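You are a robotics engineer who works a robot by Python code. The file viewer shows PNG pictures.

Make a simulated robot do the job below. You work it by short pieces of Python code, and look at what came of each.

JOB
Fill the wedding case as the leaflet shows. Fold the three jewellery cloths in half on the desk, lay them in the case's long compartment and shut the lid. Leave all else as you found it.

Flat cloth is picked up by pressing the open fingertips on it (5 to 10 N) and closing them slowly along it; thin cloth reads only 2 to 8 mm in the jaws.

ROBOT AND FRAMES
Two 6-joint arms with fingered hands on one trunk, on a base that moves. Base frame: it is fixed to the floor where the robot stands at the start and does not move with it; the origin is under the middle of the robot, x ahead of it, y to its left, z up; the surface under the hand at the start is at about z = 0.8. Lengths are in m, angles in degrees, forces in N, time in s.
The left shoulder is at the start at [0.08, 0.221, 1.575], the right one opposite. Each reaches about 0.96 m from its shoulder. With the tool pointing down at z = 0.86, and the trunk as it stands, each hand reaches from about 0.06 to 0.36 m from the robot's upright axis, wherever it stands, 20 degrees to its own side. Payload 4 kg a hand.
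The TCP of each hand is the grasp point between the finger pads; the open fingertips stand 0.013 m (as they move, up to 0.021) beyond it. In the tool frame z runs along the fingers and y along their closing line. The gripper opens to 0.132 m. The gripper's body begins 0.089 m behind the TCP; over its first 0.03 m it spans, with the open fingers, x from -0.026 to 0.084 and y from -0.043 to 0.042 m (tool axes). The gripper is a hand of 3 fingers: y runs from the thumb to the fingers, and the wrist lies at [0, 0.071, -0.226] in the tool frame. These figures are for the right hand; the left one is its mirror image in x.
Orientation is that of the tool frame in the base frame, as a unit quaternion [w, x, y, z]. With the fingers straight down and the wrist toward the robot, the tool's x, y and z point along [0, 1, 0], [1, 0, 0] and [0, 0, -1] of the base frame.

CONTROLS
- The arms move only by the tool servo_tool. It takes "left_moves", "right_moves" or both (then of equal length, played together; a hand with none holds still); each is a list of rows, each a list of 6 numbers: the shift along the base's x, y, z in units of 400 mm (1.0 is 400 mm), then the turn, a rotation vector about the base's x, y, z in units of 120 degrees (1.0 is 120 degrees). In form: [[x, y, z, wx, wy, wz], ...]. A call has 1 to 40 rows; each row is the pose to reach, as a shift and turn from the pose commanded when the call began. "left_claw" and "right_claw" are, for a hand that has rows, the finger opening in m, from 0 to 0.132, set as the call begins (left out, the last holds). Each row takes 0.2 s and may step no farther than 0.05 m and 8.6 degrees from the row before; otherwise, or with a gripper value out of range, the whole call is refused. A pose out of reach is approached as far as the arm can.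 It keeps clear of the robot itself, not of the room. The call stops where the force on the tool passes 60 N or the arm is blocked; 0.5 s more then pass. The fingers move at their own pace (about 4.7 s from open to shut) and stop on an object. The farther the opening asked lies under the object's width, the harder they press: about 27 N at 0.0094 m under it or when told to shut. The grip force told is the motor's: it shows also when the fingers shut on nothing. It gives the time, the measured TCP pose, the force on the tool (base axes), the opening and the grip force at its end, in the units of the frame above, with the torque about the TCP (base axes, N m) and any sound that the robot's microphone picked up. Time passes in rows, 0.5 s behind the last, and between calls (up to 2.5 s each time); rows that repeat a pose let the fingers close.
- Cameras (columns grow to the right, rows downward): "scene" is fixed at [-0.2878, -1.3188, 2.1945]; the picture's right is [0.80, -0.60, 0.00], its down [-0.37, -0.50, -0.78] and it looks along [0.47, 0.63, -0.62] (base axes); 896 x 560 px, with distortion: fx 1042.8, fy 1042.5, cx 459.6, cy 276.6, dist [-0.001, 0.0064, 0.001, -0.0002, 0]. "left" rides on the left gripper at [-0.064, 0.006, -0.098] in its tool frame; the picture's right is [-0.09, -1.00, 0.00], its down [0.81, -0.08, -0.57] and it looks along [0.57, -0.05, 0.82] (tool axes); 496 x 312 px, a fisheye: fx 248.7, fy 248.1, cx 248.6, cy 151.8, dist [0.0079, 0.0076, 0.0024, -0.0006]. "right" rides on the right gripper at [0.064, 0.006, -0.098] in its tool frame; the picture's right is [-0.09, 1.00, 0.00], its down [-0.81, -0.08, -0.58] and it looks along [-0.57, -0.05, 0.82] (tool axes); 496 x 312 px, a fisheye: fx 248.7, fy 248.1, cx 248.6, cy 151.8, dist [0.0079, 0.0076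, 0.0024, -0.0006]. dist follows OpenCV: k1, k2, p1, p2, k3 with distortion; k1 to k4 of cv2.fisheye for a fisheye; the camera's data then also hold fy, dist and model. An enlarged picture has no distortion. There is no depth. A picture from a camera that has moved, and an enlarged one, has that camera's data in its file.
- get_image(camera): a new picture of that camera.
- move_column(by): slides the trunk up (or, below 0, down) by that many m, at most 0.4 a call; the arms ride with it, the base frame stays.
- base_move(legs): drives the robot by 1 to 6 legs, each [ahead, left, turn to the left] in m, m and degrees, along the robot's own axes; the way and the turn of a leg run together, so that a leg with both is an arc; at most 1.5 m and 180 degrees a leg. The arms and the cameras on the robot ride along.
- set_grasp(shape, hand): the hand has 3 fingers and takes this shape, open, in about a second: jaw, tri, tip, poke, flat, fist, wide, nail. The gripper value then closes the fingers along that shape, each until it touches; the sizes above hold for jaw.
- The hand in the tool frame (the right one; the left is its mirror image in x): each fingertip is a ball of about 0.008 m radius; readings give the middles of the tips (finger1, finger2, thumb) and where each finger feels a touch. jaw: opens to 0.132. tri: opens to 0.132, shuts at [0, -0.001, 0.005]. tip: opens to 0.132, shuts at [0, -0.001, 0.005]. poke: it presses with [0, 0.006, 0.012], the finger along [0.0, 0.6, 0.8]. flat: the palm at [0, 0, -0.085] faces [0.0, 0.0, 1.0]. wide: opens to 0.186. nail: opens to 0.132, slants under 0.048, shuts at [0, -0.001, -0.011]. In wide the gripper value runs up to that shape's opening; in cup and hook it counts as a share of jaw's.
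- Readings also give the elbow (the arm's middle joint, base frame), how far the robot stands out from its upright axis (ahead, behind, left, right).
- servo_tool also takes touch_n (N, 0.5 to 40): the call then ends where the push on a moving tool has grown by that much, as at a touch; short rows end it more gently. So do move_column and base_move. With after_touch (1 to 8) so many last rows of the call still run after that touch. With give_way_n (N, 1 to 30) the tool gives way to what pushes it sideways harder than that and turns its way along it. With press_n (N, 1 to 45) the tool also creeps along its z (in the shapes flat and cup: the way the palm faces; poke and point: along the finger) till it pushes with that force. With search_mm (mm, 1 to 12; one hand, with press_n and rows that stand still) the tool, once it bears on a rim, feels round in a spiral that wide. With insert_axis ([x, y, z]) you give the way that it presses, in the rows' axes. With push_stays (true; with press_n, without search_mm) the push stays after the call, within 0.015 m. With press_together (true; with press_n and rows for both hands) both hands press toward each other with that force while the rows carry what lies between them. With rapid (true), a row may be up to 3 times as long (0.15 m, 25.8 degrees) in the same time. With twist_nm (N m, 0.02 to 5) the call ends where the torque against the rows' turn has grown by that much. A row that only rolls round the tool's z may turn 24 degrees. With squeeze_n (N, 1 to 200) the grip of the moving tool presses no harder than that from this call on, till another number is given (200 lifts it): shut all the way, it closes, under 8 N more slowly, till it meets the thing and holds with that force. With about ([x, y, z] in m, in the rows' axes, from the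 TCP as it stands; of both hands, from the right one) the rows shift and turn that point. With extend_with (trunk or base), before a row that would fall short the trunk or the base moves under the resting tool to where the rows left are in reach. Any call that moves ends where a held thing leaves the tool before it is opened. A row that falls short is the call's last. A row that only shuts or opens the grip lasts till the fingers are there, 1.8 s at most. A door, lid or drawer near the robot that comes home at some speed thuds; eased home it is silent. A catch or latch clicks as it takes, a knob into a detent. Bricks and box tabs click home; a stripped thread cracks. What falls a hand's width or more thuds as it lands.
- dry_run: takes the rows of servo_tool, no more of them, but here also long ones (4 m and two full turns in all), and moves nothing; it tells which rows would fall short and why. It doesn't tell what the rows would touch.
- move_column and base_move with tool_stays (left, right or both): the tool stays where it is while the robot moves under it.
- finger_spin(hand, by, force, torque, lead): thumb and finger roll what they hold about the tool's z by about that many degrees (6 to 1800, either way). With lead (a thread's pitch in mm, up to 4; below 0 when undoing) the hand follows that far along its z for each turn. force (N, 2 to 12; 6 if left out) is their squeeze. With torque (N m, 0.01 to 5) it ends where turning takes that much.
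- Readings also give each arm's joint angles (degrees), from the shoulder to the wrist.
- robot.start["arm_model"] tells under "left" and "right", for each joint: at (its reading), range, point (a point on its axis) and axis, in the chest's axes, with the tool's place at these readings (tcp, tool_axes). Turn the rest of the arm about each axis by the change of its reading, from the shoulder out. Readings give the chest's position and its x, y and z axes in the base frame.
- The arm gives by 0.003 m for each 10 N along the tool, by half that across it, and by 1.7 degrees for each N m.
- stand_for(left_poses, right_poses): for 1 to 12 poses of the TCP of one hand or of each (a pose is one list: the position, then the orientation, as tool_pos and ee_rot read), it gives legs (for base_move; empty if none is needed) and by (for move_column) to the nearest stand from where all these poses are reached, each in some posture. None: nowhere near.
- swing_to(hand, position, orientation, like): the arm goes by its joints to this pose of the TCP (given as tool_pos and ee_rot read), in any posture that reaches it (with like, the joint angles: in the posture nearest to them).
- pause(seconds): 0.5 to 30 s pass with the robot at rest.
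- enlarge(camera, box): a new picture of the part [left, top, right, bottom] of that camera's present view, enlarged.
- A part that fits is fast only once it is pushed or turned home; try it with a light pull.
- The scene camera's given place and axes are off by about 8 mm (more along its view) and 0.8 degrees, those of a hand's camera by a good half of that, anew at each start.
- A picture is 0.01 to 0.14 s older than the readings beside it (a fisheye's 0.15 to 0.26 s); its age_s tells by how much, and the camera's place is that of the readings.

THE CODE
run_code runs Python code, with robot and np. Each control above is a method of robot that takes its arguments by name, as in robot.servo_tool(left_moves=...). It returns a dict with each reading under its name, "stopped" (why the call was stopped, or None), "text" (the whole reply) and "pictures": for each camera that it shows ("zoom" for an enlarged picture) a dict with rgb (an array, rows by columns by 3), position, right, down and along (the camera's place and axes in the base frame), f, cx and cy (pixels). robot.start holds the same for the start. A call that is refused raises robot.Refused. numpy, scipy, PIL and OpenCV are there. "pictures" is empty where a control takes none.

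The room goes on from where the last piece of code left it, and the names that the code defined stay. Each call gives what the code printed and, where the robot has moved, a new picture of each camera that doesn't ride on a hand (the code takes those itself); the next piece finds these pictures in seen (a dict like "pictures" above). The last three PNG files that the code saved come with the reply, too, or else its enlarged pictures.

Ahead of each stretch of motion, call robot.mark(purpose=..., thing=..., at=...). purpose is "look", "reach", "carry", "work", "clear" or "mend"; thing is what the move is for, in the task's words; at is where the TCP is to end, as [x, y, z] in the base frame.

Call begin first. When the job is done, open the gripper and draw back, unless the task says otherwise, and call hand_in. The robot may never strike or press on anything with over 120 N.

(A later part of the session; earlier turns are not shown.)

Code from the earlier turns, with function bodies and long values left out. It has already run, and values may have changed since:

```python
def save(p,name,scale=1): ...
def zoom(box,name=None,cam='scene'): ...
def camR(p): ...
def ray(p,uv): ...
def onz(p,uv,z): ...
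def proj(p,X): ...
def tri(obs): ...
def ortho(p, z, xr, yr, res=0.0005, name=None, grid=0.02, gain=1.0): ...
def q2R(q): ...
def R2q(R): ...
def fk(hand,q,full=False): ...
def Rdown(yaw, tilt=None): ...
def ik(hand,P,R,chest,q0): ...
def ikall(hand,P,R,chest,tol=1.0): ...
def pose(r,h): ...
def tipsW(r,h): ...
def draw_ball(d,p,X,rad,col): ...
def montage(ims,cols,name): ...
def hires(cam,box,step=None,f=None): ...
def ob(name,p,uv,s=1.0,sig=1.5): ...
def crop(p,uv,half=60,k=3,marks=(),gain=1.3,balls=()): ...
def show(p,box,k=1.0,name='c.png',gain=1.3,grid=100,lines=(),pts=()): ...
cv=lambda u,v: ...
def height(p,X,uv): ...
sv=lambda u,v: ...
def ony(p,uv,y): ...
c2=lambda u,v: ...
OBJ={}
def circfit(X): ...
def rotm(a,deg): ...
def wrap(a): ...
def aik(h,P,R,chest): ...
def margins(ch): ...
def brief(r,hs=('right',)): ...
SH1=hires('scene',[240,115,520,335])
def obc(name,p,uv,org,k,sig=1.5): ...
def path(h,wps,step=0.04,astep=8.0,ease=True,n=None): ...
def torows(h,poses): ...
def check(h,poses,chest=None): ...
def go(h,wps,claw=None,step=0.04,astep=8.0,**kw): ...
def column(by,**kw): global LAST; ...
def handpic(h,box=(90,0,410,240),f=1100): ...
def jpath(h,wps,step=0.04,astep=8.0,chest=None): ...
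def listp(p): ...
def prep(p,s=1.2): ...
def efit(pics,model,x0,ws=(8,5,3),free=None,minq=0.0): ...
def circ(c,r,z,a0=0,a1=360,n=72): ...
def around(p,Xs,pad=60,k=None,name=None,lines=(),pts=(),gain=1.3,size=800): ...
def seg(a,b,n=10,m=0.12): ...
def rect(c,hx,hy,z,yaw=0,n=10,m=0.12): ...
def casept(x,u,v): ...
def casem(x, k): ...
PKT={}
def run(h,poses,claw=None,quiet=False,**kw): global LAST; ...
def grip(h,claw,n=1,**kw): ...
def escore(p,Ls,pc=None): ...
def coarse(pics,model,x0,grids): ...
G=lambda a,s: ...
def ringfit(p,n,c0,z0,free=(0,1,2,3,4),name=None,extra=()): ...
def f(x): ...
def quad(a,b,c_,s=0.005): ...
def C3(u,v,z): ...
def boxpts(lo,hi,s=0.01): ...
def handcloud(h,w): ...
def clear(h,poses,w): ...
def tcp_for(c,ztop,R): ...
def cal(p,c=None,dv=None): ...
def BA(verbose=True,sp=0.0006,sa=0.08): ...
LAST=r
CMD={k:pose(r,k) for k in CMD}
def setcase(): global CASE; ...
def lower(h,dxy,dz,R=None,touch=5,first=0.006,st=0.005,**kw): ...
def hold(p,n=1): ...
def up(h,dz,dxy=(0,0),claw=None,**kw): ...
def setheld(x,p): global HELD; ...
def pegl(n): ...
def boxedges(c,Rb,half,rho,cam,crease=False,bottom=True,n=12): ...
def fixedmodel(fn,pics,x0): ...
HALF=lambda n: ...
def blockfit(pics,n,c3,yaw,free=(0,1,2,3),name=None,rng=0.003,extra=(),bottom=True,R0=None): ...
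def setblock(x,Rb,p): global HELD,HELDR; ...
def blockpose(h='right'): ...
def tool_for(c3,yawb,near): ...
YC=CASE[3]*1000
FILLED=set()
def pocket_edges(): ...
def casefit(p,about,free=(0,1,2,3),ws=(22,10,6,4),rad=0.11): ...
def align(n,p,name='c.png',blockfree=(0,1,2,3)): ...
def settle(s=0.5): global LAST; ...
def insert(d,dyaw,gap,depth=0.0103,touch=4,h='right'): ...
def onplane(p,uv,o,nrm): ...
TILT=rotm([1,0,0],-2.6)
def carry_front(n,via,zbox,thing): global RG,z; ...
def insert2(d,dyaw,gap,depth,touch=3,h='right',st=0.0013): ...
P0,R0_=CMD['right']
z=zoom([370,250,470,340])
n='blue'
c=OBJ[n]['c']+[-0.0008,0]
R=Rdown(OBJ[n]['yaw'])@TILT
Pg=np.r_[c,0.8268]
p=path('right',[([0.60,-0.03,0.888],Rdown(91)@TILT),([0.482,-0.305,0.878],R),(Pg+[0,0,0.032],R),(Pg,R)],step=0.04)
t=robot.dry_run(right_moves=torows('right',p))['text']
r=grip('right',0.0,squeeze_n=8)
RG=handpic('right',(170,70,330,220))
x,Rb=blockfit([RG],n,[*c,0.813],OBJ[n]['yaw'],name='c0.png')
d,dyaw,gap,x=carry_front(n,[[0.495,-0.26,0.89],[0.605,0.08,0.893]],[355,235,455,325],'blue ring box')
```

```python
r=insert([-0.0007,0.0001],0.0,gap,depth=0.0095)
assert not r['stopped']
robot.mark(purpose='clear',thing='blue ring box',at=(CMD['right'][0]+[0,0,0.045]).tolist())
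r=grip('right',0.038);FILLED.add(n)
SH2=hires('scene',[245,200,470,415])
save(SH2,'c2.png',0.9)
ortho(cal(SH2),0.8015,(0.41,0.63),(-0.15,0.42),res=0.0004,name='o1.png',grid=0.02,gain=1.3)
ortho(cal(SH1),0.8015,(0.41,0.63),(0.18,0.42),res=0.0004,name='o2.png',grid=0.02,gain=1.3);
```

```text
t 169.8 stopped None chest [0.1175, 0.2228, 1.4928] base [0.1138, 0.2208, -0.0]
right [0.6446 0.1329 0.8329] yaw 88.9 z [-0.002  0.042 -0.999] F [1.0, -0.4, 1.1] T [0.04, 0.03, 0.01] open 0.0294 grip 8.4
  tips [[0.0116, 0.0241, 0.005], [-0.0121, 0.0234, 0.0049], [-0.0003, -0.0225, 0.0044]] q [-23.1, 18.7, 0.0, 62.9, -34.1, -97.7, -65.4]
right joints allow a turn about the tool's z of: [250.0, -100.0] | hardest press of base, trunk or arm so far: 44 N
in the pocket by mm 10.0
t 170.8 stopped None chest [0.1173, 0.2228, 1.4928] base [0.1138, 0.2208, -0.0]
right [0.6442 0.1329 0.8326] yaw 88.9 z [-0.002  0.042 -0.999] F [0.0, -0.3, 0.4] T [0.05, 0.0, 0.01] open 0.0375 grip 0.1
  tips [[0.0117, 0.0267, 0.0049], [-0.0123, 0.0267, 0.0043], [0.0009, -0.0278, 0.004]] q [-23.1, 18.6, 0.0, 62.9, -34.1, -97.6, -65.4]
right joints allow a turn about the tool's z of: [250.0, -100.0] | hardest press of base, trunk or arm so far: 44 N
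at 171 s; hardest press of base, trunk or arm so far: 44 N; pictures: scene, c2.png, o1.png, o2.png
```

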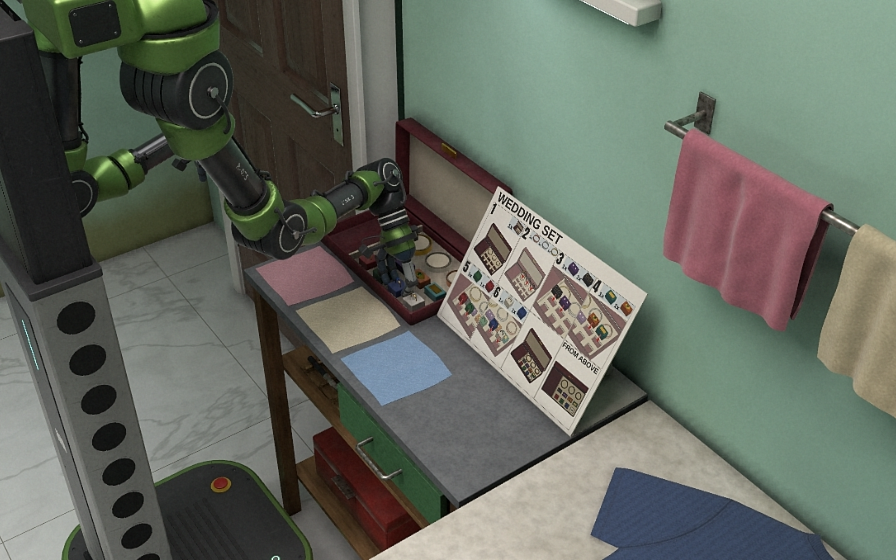

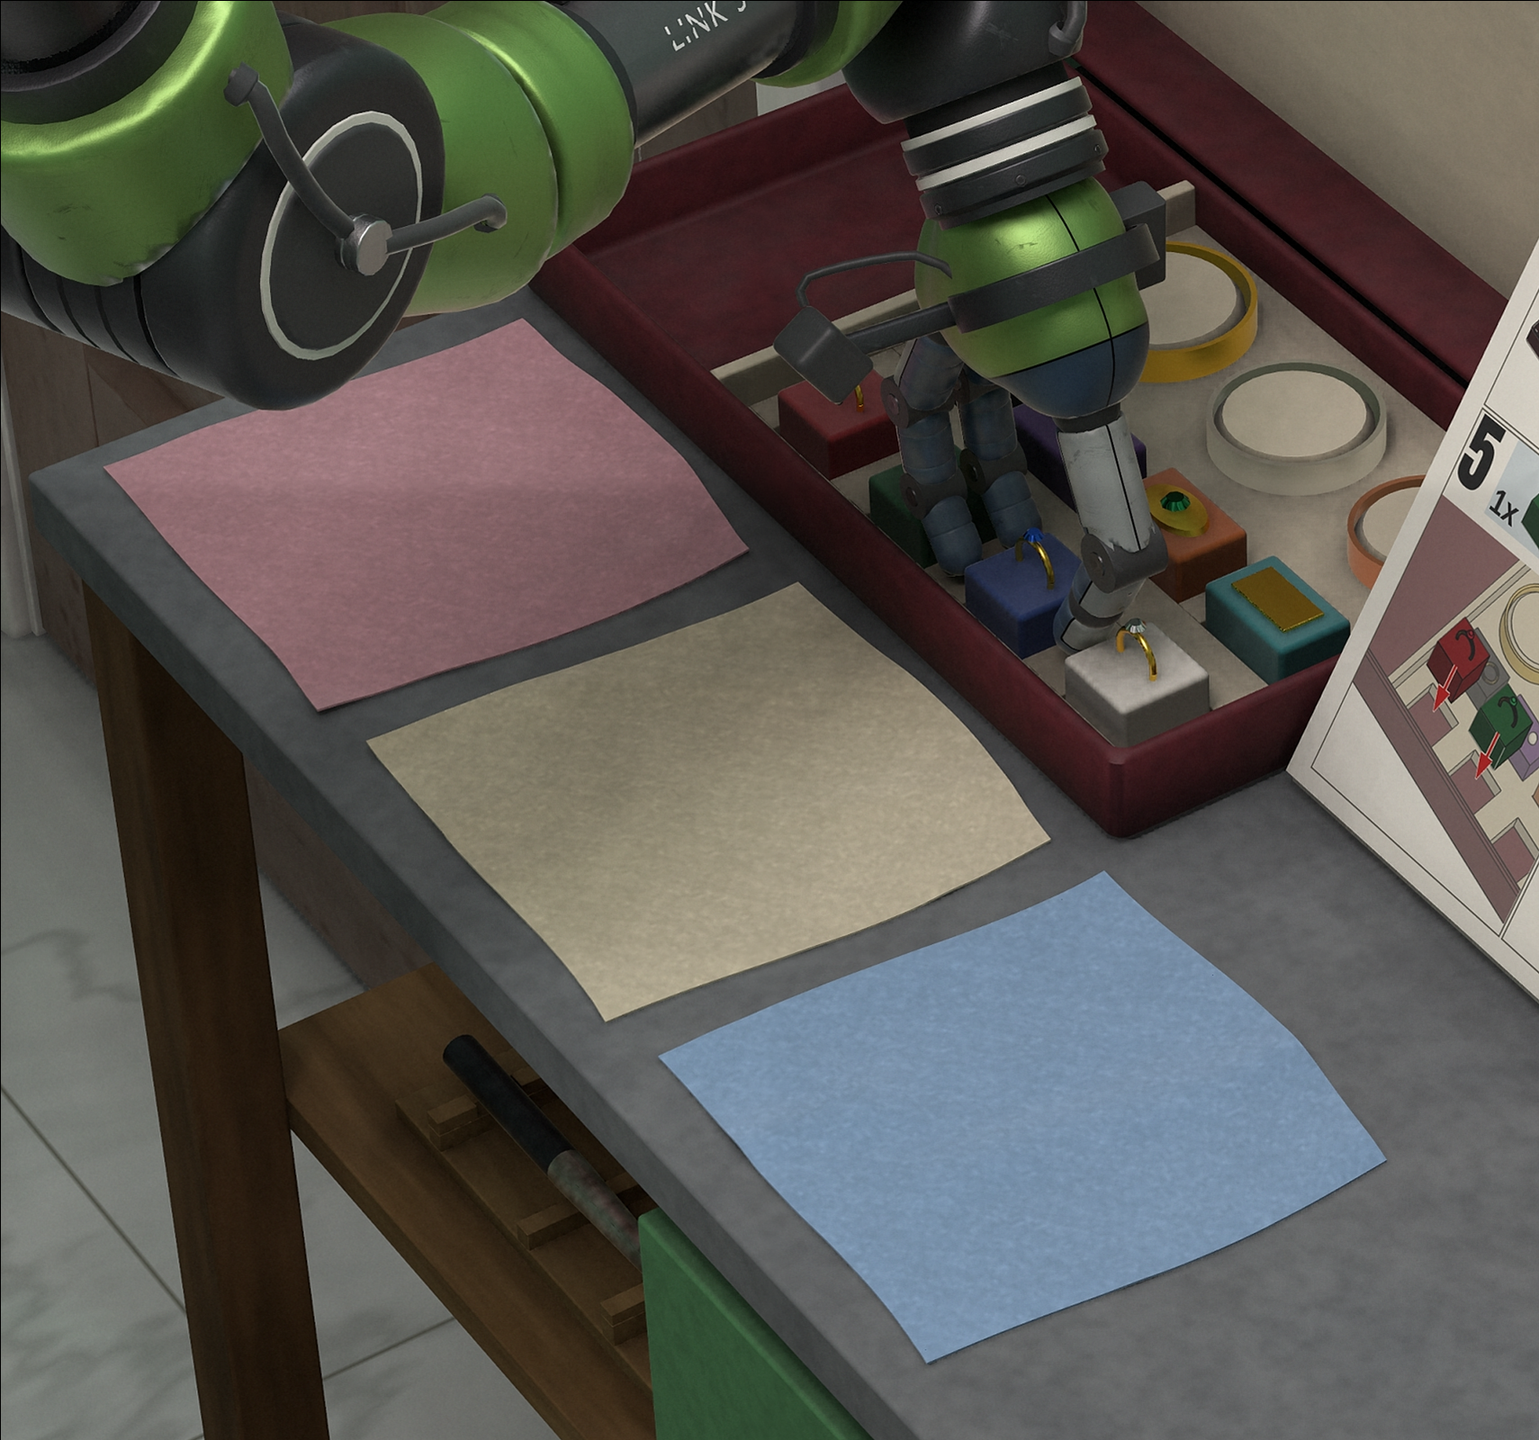

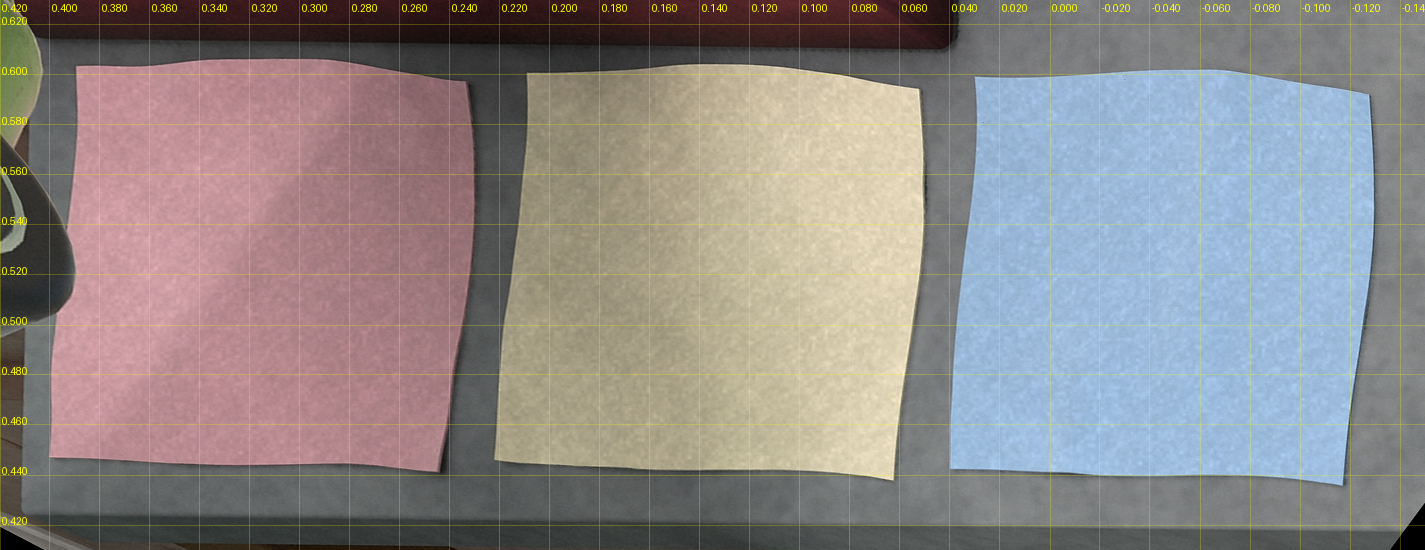

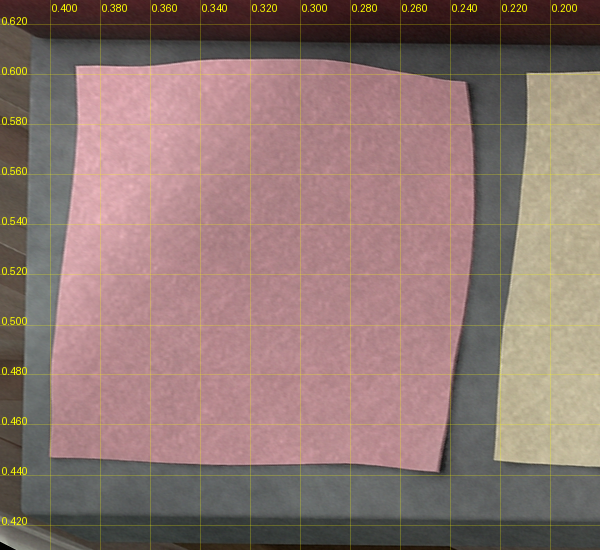

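```python
CL=dict(pink=np.array([[.447,.400],[.441,.244],[.597,.233],[.603,.389]]),beige=np.array([[.446,.222],[.438,.0625],[.594,.052],[.600,.209]]),blue=np.array([[.4425,.040],[.436,-.117],[.592,-.1275],[.599,.030]]))
ch=np.array(LAST['chest position'])
def Rlean(yaw,lean): return rotm([0,1,0],-lean)@Rdown(yaw)   # lean>0: body toward the robot, fingers point ahead
for h,yw in (('right',87),('left',-93)):
    for k,C in CL.items():
        f_=C[:2].mean(0);b_=C[2:].mean(0)
        print(h,k,[np.round(aik(h,P,Rlean(yw,l),ch)[0][[1,3,4,5,6]]).tolist() for P,l in ((np.r_[f_,0.81],50),(np.r_[f_,0.81],30),(np.r_[(f_+b_)/2,0.87],20),(np.r_[b_,0.82],0),(np.r_[b_,0.82],-15))])
P0,R0_=CMD['right']
robot.mark(purpose='reach',thing='blue cloth',at=[0.447,-0.039,0.812])
p=path('right',[(P0+[0,0,0.03],R0_),(P0+[-0.03,-0.02,0.062],R0_),([0.53,0.02,0.90],Rlean(88,14))],step=0.04);check('right',p)
r=run('right',p)
r=robot.set_grasp(shape='tip',hand='right');LAST=r;CMD={k:pose(r,k) for k in CMD};brief(r)
z=zoom([340,220,500,380],'c.png')
g=robot.get_image(camera='right')['pictures']['right'];save(g,'c2.png',2)
```

```text
right pink [[10.0, 56.0, -45.0, -105.0, 14.0], [9.0, 67.0, -35.0, -107.0, -7.0], [13.0, 74.0, -36.0, -112.0, -30.0], [40.0, 24.0, -27.0, -94.0, -39.0], [47.0, 12.0, -21.0, -97.0, -49.0]]
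right beige [[-17.0, 85.0, -50.0, -100.0, 8.0], [-17.0, 93.0, -41.0, -100.0, -18.0], [-8.0, 99.0, -41.0, -104.0, -46.0], [13.0, 68.0, -35.0, -101.0, -61.0], [24.0, 50.0, -31.0, -104.0, -69.0]]
right blue [[-36.0, 95.0, -70.0, -59.0, -6.0], [-33.0, 103.0, -51.0, -65.0, -43.0], [-20.0, 108.0, -42.0, -80.0, -70.0], [5.0, 78.0, -40.0, -89.0, -81.0], [15.0, 63.0, -39.0, -96.0, -88.0]]
left pink [[-20.0, 85.0, -54.0, -98.0, 3.0], [-19.0, 94.0, -45.0, -96.0, -24.0], [-10.0, 100.0, -44.0, -100.0, -51.0], [13.0, 68.0, -36.0, -98.0, -66.0], [23.0, 51.0, -32.0, -101.0, -74.0]]
left beige [[6.0, 60.0, -49.0, -106.0, 9.0], [5.0, 71.0, -39.0, -107.0, -13.0], [11.0, 76.0, -39.0, -110.0, -35.0], [37.0, 30.0, -29.0, -95.0, -44.0], [47.0, 12.0, -23.0, -94.0, -53.0]]
left blue [[40.0, 12.0, -44.0, -99.0, 22.0], [43.0, 12.0, -33.0, -94.0, 4.0], [50.0, 12.0, -32.0, -95.0, -13.0], [51.0, 12.0, -24.0, -96.0, -34.0], [52.0, 12.0, -16.0, -102.0, -46.0]]
rows 6 min margin 7.9 at 1 [ -23.   13.    0.   80.  -36. -107.  -73.] end [-17. -13.   0. 109. -42. -97. -71.] max dq 13.0
t 172.6 stopped None chest [0.1161, 0.2223, 1.4928] base [0.1138, 0.2208, -0.0]
right [0.5304 0.0195 0.9004] yaw 88.3 z [ 0.24   0.004 -0.971] F [-0.1, 0.3, -0.2] T [-0.05, -0.01, -0.02] open 0.0377 grip 0.1
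  tips [[0.0117, 0.0267, 0.0049], [-0.0123, 0.0267, 0.0043], [0.0009, -0.0278, 0.004]] q [-17.2, -13.2, 0.0, 109.8, -41.6, -96.7, -70.9]
right joints allow a turn about the tool's z of: [30.0, -90.0] | hardest press of base, trunk or arm so far: 44 N
t 173.5 stopped None chest [0.1163, 0.2223, 1.4928] base [0.1138, 0.2208, -0.0]
right [0.5305 0.0196 0.9004] yaw 88.3 z [ 0.24   0.002 -0.971] F [-0.1, 0.2, -0.2] T [-0.02, -0.02, -0.01] open 0.1295 grip 0.0
  tips [[0.0115, 0.0723, 0.0059], [-0.0122, 0.072, 0.006], [-0.0004, -0.0737, 0.0046]] q [-17.3, -13.1, 0.0, 109.7, -41.7, -96.8, -70.9]
hardest press of base, trunk or arm so far: 44 N
at 173 s; hardest press of base, trunk or arm so far: 44 N; pictures: scene, c.png, c2.png
```

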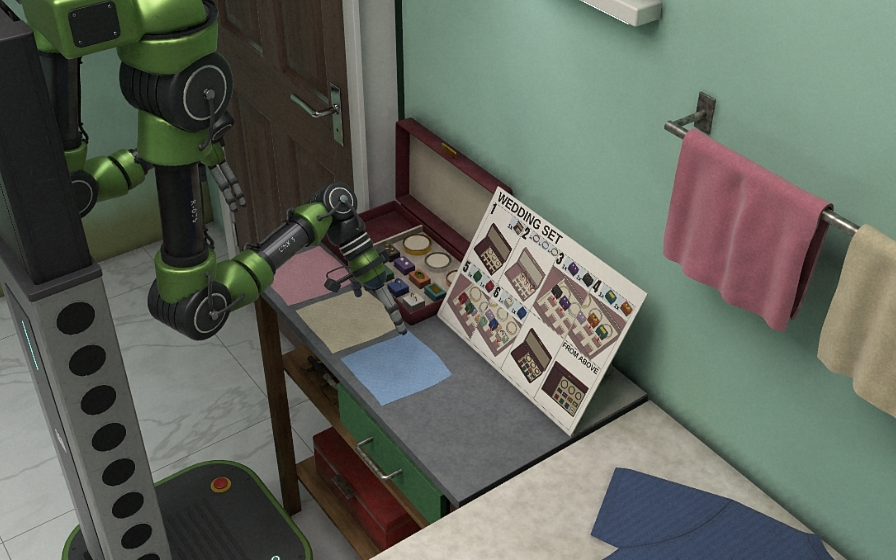

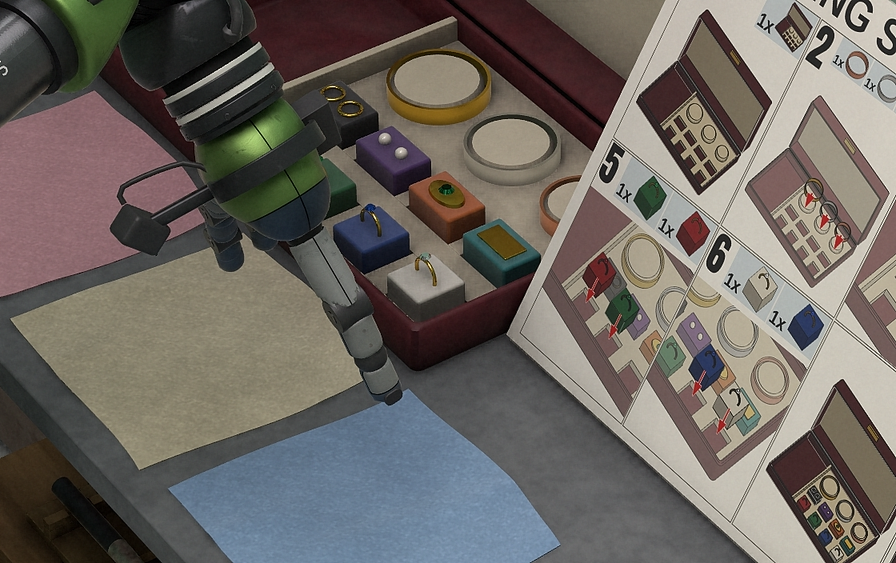

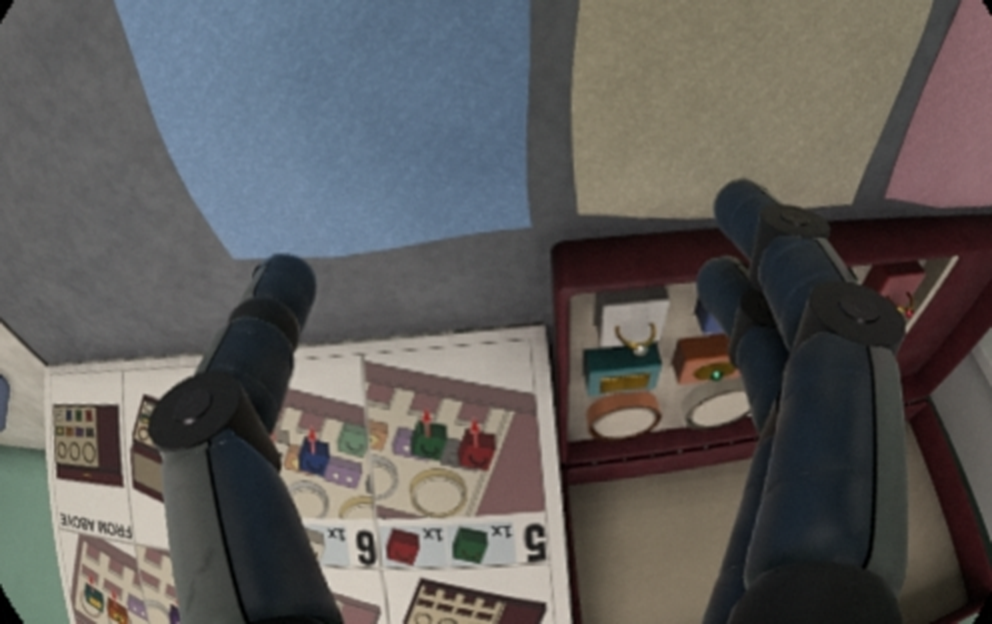

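```python
p=path('right',[([0.475,-0.028,0.868],Rlean(88,12)),([0.453,-0.039,0.842],Rlean(87.6,10))],n=15);check('right',p)
r=run('right',p,claw=0.036)
z=zoom([300,280,440,400],'c.png')
RG=handpic('right',(110,40,390,230));save(RG,'c2.png',0.8)
```

```text
rows 15 min margin 18.6 at 0 [-17. -13.   0. 109. -42. -96. -71.] end [ -8. -23.   0. 108. -41. -85. -72.] max dq 1.0
t 177.1 stopped None chest [0.1158, 0.2221, 1.4928] base [0.1138, 0.2208, -0.0]
right [ 0.4529 -0.0389  0.8422] yaw 87.7 z [ 0.179  0.002 -0.984] F [0.1, -0.7, -0.3] T [0.08, 0.01, 0.0] open 0.0359 grip 0.0
  tips [[0.0122, 0.0256, 0.0053], [-0.0115, 0.0262, 0.0055], [0.0002, -0.0269, 0.0039]] q [-7.8, -23.6, 0.0, 108.4, -40.8, -84.6, -72.2]
right joints allow a turn about the tool's z of: [60.0, -70.0] | hardest press of base, trunk or arm so far: 44 N
at 177 s; hardest press of base, trunk or arm so far: 44 N; pictures: scene, c.png, c2.png
```

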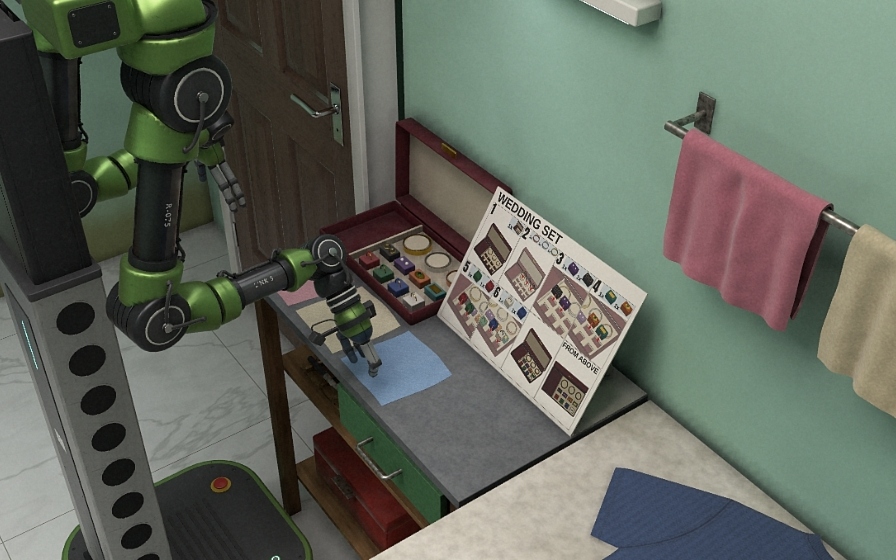

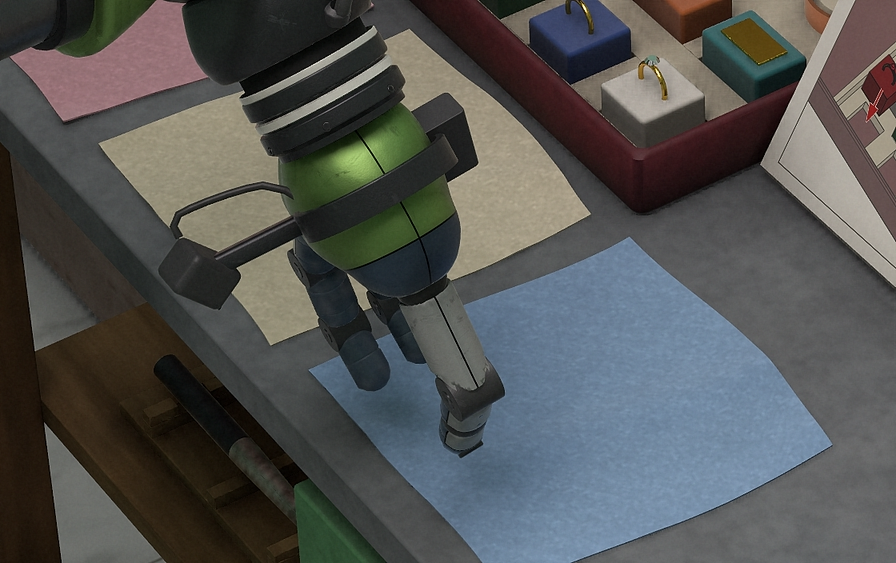

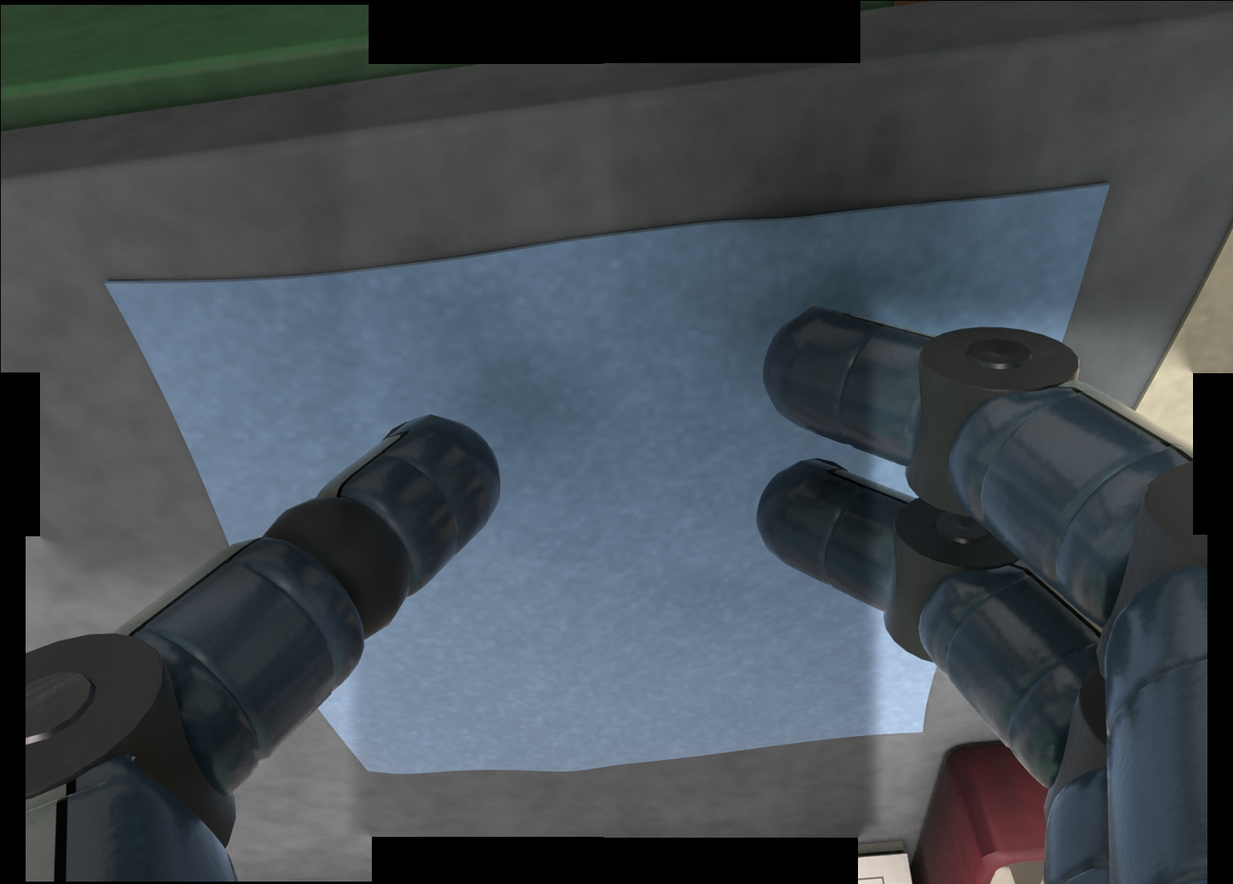

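```python
R=Rdown(87.6)@rotm([1,0,0],-1.3);Pg=np.array([0.4523,-0.0392,0.8155])
r=run('right',[(Pg+[0,0,0.016],Rlean(87.6,4)),(Pg+[0,0,0.006],R),(Pg,R)])
r=grip('right',None,n=4,press_n=7,push_stays=True)
print(r['text'].split('\n')[-8:])
z=zoom([330,320,450,410],'c.png')
```

```text
t 178.1 stopped None chest [0.1157, 0.2221, 1.4928] base [0.1138, 0.2208, -0.0]
right [ 0.452  -0.0389  0.8153] yaw 87.2 z [-0.006  0.018 -1.   ] F [0.0, 0.3, 0.5] T [-0.04, 0.0, 0.0] open 0.0359 grip 0.1
  tips [[0.0122, 0.0256, 0.0053], [-0.0115, 0.0262, 0.0055], [0.0002, -0.0269, 0.0039]] q [-5.7, -16.8, 0.0, 99.6, -38.4, -90.0, -79.1]
right joints allow a turn about the tool's z of: [50.0, -70.0] | hardest press of base, trunk or arm so far: 44 N
t 179.0 stopped None chest [0.1156, 0.2224, 1.4929] base [0.1138, 0.2208, -0.0]
right [ 0.4523 -0.0392  0.8143] yaw 87.2 z [-0.006  0.012 -1.   ] F [-0.1, -0.3, 6.6] T [-0.2, 0.13, -0.04] open 0.0363 grip 0.1
  tips [[0.0122, 0.0256, 0.0053], [-0.0115, 0.0262, 0.0055], [0.0002, -0.0269, 0.0039]] q [-5.9, -16.7, 0.0, 99.3, -38.7, -89.9, -78.8]
right joints allow a turn about the tool's z of: [50.0, -70.0] | hardest press of base, trunk or arm so far: 44 N
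['right_elbow: [0.124, -0.006, 1.123]', "right joints allow a turn about the tool's z of: [50.0, -70.0]", 'trunk travel left (down, up): [-0.745, 0.095]', 'robot x, y, heading: [0.1138, 0.2208, -0.0]', 'stands out: [0.39, 0.29, 0.43, 0.33]', 'chest position: [0.1156, 0.2224, 1.4929]', 'chest axes: [[1.0, 0.0006, -0.0005], [-0.0006, 1.0, -0.0002], [0.0005, 0.0002, 1.0]]', 'hardest press of base, trunk or arm so far: 44 N']
at 179 s; hardest press of base, trunk or arm so far: 44 N; pictures: scene, c.png
```

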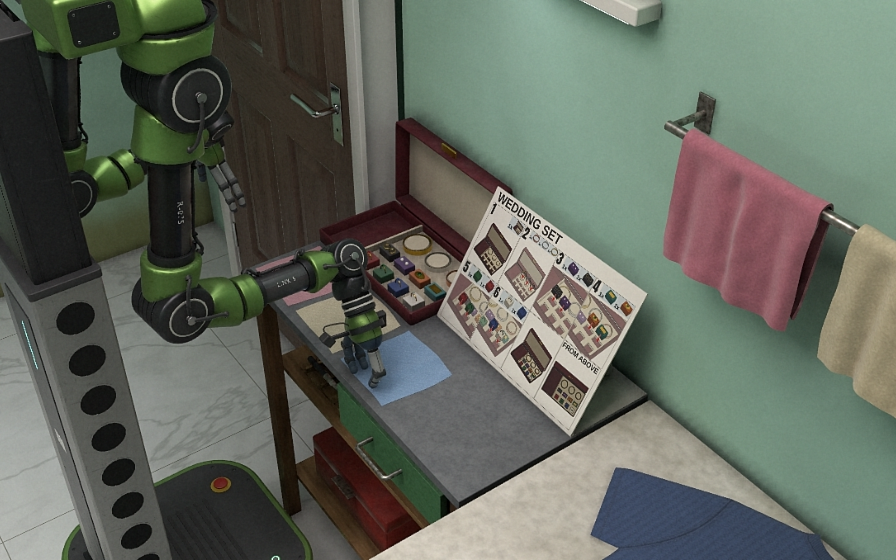

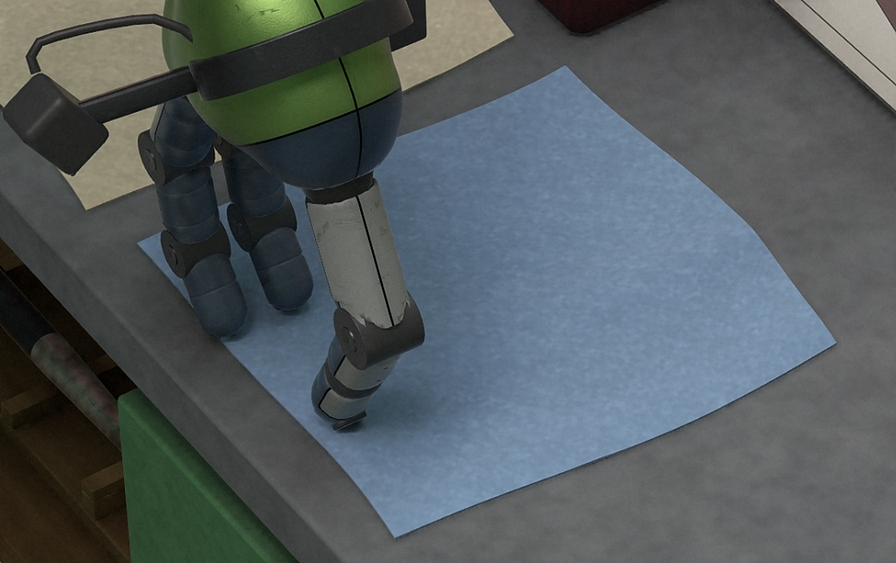

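```python
z=zoom([300,300,460,420],'z1.png')
p=robot.get_image(camera='right')['pictures']['right']
save(p,'r1.png',2)
print(CMD)
```

```text
{'left': (array([0.4613, 0.5665, 0.9108]), array([[ 9.86957082e-01,  8.41163248e-02,  1.37259468e-01],
       [ 8.32887742e-02, -9.96455924e-01,  1.17716080e-02],
       [ 1.37763195e-01, -1.85899057e-04, -9.90465177e-01]])), 'right': (array([ 0.4523, -0.0392,  0.8143]), array([[-0.99883073,  0.04800619, -0.00570846],
       [ 0.04793423,  0.99877676,  0.01213646],
       [ 0.0062841 ,  0.01184864, -0.99991006]]))}
at 179 s; hardest press of base, trunk or arm so far: 44 N; pictures: z1.png, r1.png
```

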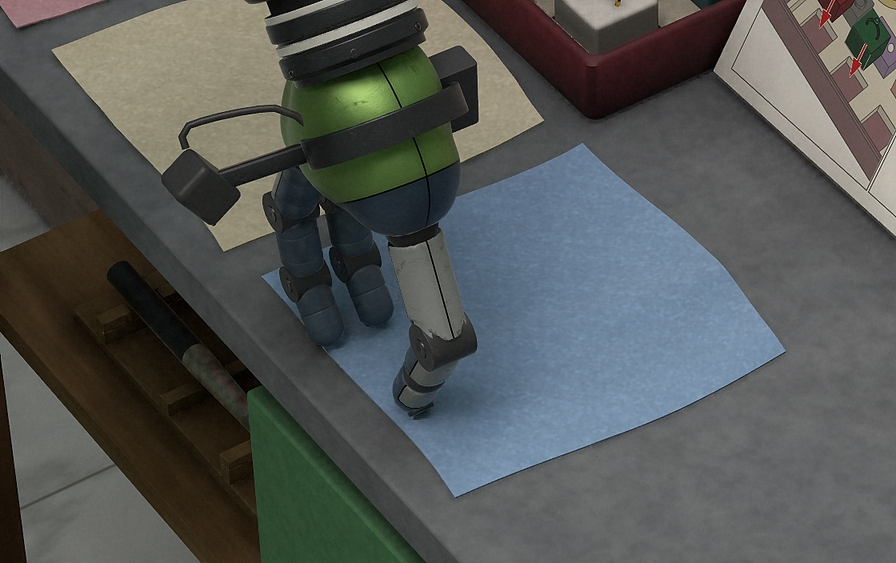

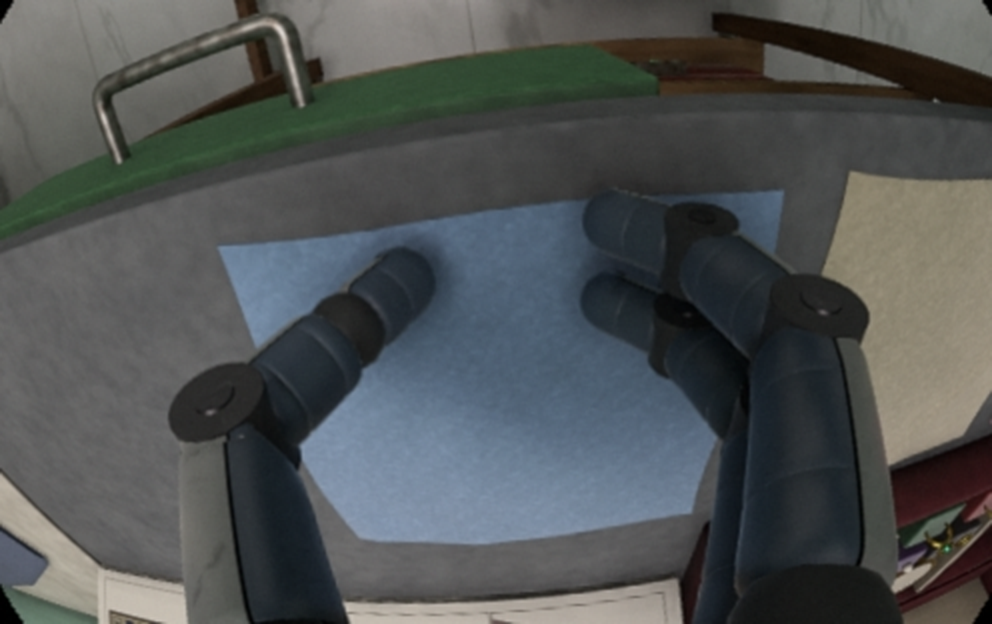

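```python
robot.mark(purpose='work',thing='blue jewellery cloth',at=[float(v) for v in CMD['right'][0]])
r=grip('right',0.0,n=8,press_n=7,squeeze_n=27)
print(r['text'])
z=zoom([300,300,460,420],'z1.png')
p=robot.get_image(camera='right')['pictures']['right']
save(p,'r1.png',2)
```

```text
t 183.4 stopped None chest [0.1155, 0.2226, 1.4929] base [0.1138, 0.2208, -0.0]
right [ 0.4532 -0.0391  0.8111] yaw 87.2 z [-0.004  0.016 -1.   ] F [0.3, 0.2, 8.0] T [-0.09, -0.02, -0.01] open 0.0048 grip 27.0
  tips [[0.0116, -0.0051, -0.0004], [-0.0125, -0.0066, 0.0016], [0.0005, -0.0092, -0.0011]] q [-5.7, -16.6, 0.0, 98.6, -38.5, -89.3, -78.6]
right joints allow a turn about the tool's z of: [50.0, -70.0] | hardest press of base, trunk or arm so far: 44 N
time: 183.4
left_tool_pos: [0.4613, 0.5667, 0.911]
left_ee_rot: [-0.002, 0.997, 0.042, 0.069]
left_contact_force: [0.1, 0.0, -0.4]
left_mean force: [0.04, 0.09, -0.52]
left_torque: [-0.02, -0.01, 0.01]
left_opening: 0.1318
left_grasp_force: 0.1
left_shape: jaw
left_fingertips: [[-0.0124, 0.0735, 0.005], [0.0117, 0.0741, 0.0052], [0.0003, -0.0744, 0.0042]]
left_joint angles: [11.8, -20.8, 0.0, 118.1, -38.8, -85.1, -95.0]
left_elbow: [0.099, 0.423, 1.129]
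right_tool_pos: [0.4532, -0.0391, 0.8111]
right_ee_rot: [-0.002, 0.024, 1.0, 0.008]
right_contact_force: [0.3, 0.2, 8.0]
right_mean force: [0.37, -0.02, 7.0]
right_torque: [-0.09, -0.02, -0.01]
right_opening: 0.0048
right_grasp_force: 27.0
right_shape: tip
right_fingertips: [[0.0116, -0.0051, -0.0004], [-0.0125, -0.0066, 0.0016], [0.0005, -0.0092, -0.0011]]
right_joint angles: [-5.7, -16.6, 0.0, 98.6, -38.5, -89.3, -78.6]
right_elbow: [0.125, -0.006, 1.123]
right joints allow a turn about the tool's z of: [50.0, -70.0]
trunk travel left (down, up): [-0.745, 0.095]
robot x, y, heading: [0.1138, 0.2208, -0.0]
stands out: [0.39, 0.29, 0.43, 0.32]
chest position: [0.1155, 0.2226, 1.4929]
chest axes: [[1.0, 0.0007, -0.0004], [-0.0007, 1.0, -0.0004], [0.0004, 0.0004, 1.0]]
hardest press of base, trunk or arm so far: 44 N
at 183 s; hardest press of base, trunk or arm so far: 44 N; pictures: scene, z1.png, r1.png
```

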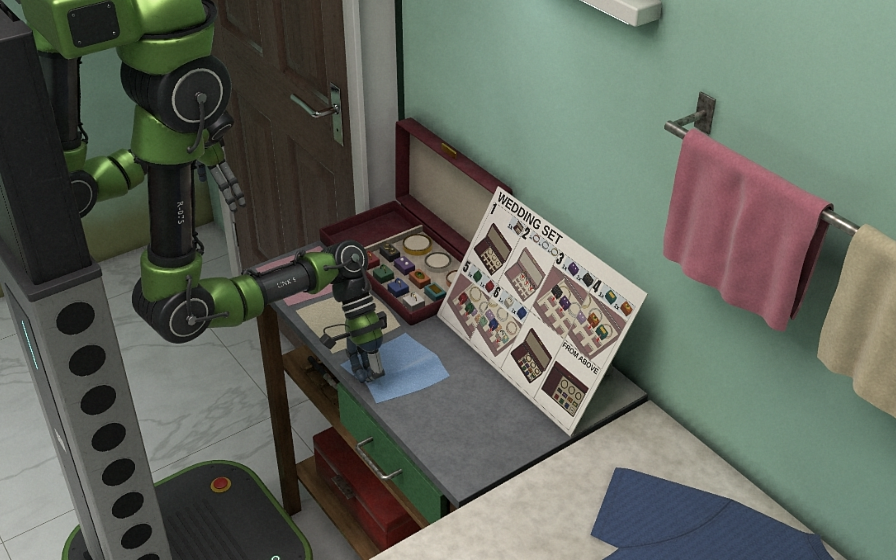

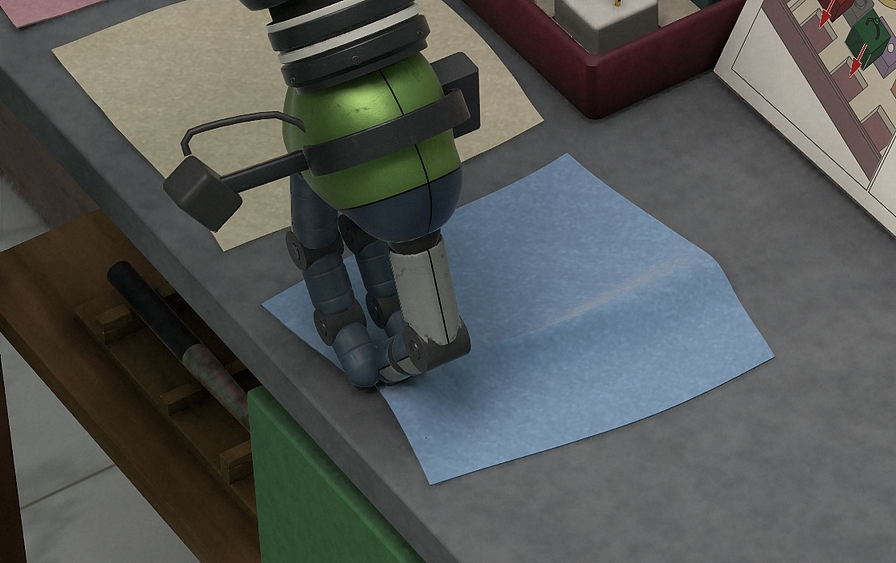

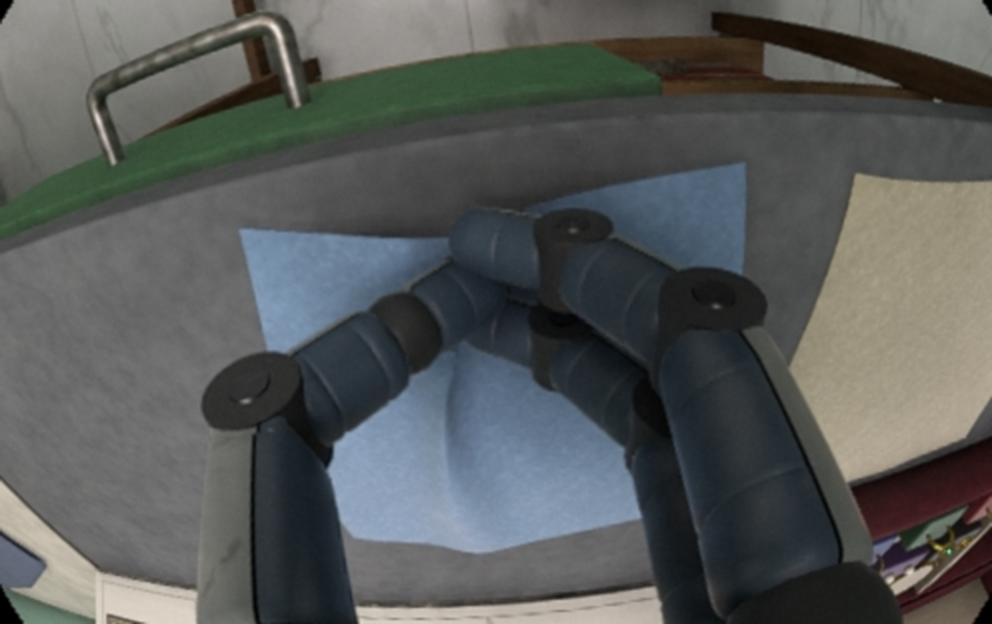

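```python
P0,R0=CMD['right']
u=np.array([np.cos(np.radians(-3.5)),np.sin(np.radians(-3.5)),0])
def arcpt(P0,u,L,H,a,z1=0.0):
    a=np.radians(a);return P0+u*L/2*(1-np.cos(a))+np.array([0,0,H*np.sin(a)+z1*a/np.pi])
PB0=P0.copy();RB0=R0.copy()
poses=[(arcpt(P0,u,0.135,0.058,a),R0) for a in (8,20,34,48,62,76,90)]
robot.mark(purpose='work',thing='blue jewellery cloth',at=[float(v) for v in P0+u*0.135])
r=run('right',poses)
z=zoom([300,280,460,420],'z1.png')
p=robot.get_image(camera='right')['pictures']['right']
save(p,'r1.png',2)
```

```text
t 184.5 stopped stopped in row 4 (right hand): the held thing left the tool; the commanded pose is now the measured one chest [0.1164, 0.2222, 1.4928] base [0.1138, 0.2208, -0.0]
right [ 0.4668 -0.04    0.8438] yaw 87.2 z [-0.006  0.018 -1.   ] F [-0.2, -0.2, -0.2] T [0.02, -0.03, -0.01] open 0.0 grip 0.0
  tips [[0.0121, 0.0005, 0.0052], [-0.0122, 0.0007, 0.0055], [0.0005, -0.0141, 0.0038]] q [-5.2, -15.5, 0.0, 103.4, -38.6, -93.6, -82.7]
right joints allow a turn about the tool's z of: [40.0, -70.0] | hardest press of base, trunk or arm so far: 44 N | stopped in row 4 (right hand): the held thing left the tool; the commanded pose is now the measured one
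at 184 s; hardest press of base, trunk or arm so far: 44 N; pictures: scene, z1.png, r1.png
```

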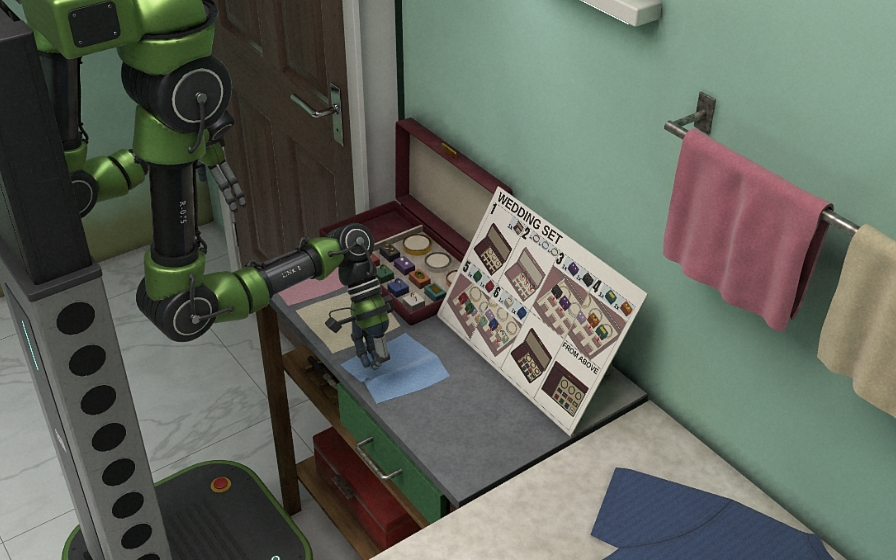

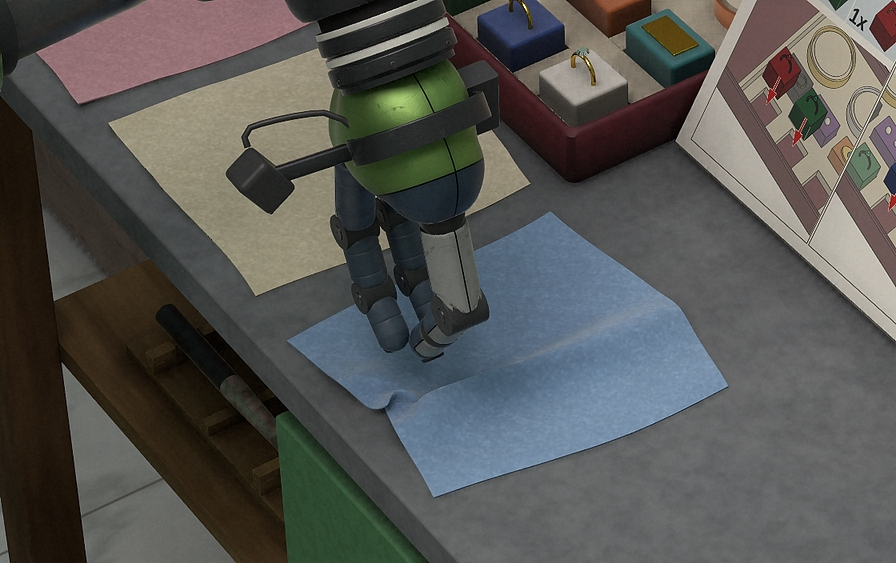

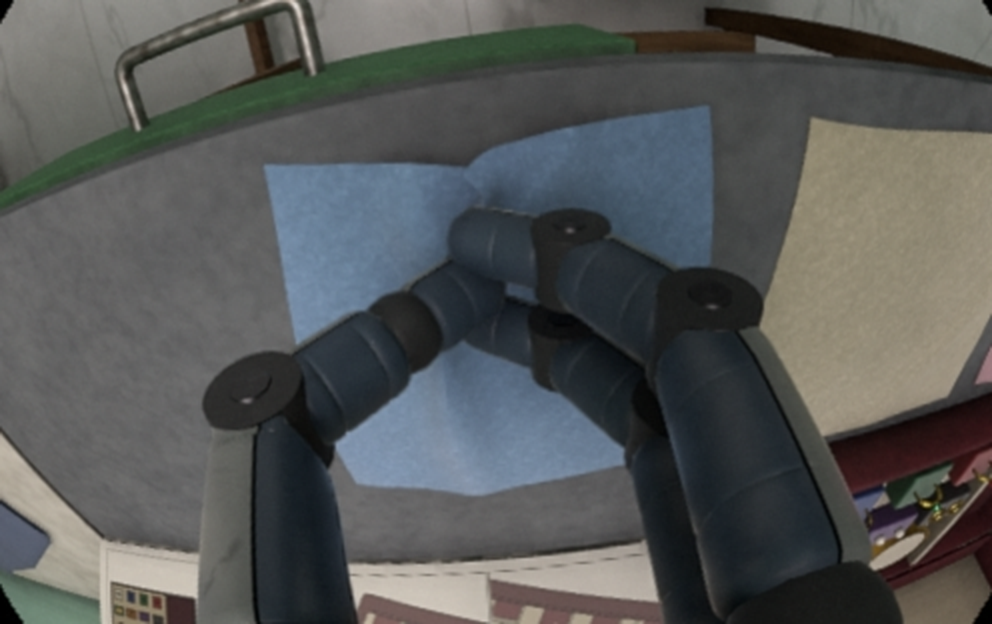

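```python
z=zoom([335,340,425,405],'z1.png');z['cam']='scene'
z2=zoom([320,320,460,415]);z2['cam']='scene'
ortho(cal(z2),0.802,(0.41,0.62),(-0.15,0.07),0.0003,'o1.png',0.02,1.3)
hp=handpic('right',(150,30,350,170))
print(type(hp), hp.keys() if isinstance(hp,dict) else None)
save(hp,'r1.png',1)
```

```text
<class 'dict'> dict_keys(['position', 'right', 'down', 'along', 'rgb', 'f', 'cx', 'cy', 'cam', 'tool'])
at 184 s; hardest press of base, trunk or arm so far: 44 N; pictures: z1.png, o1.png, r1.png
```

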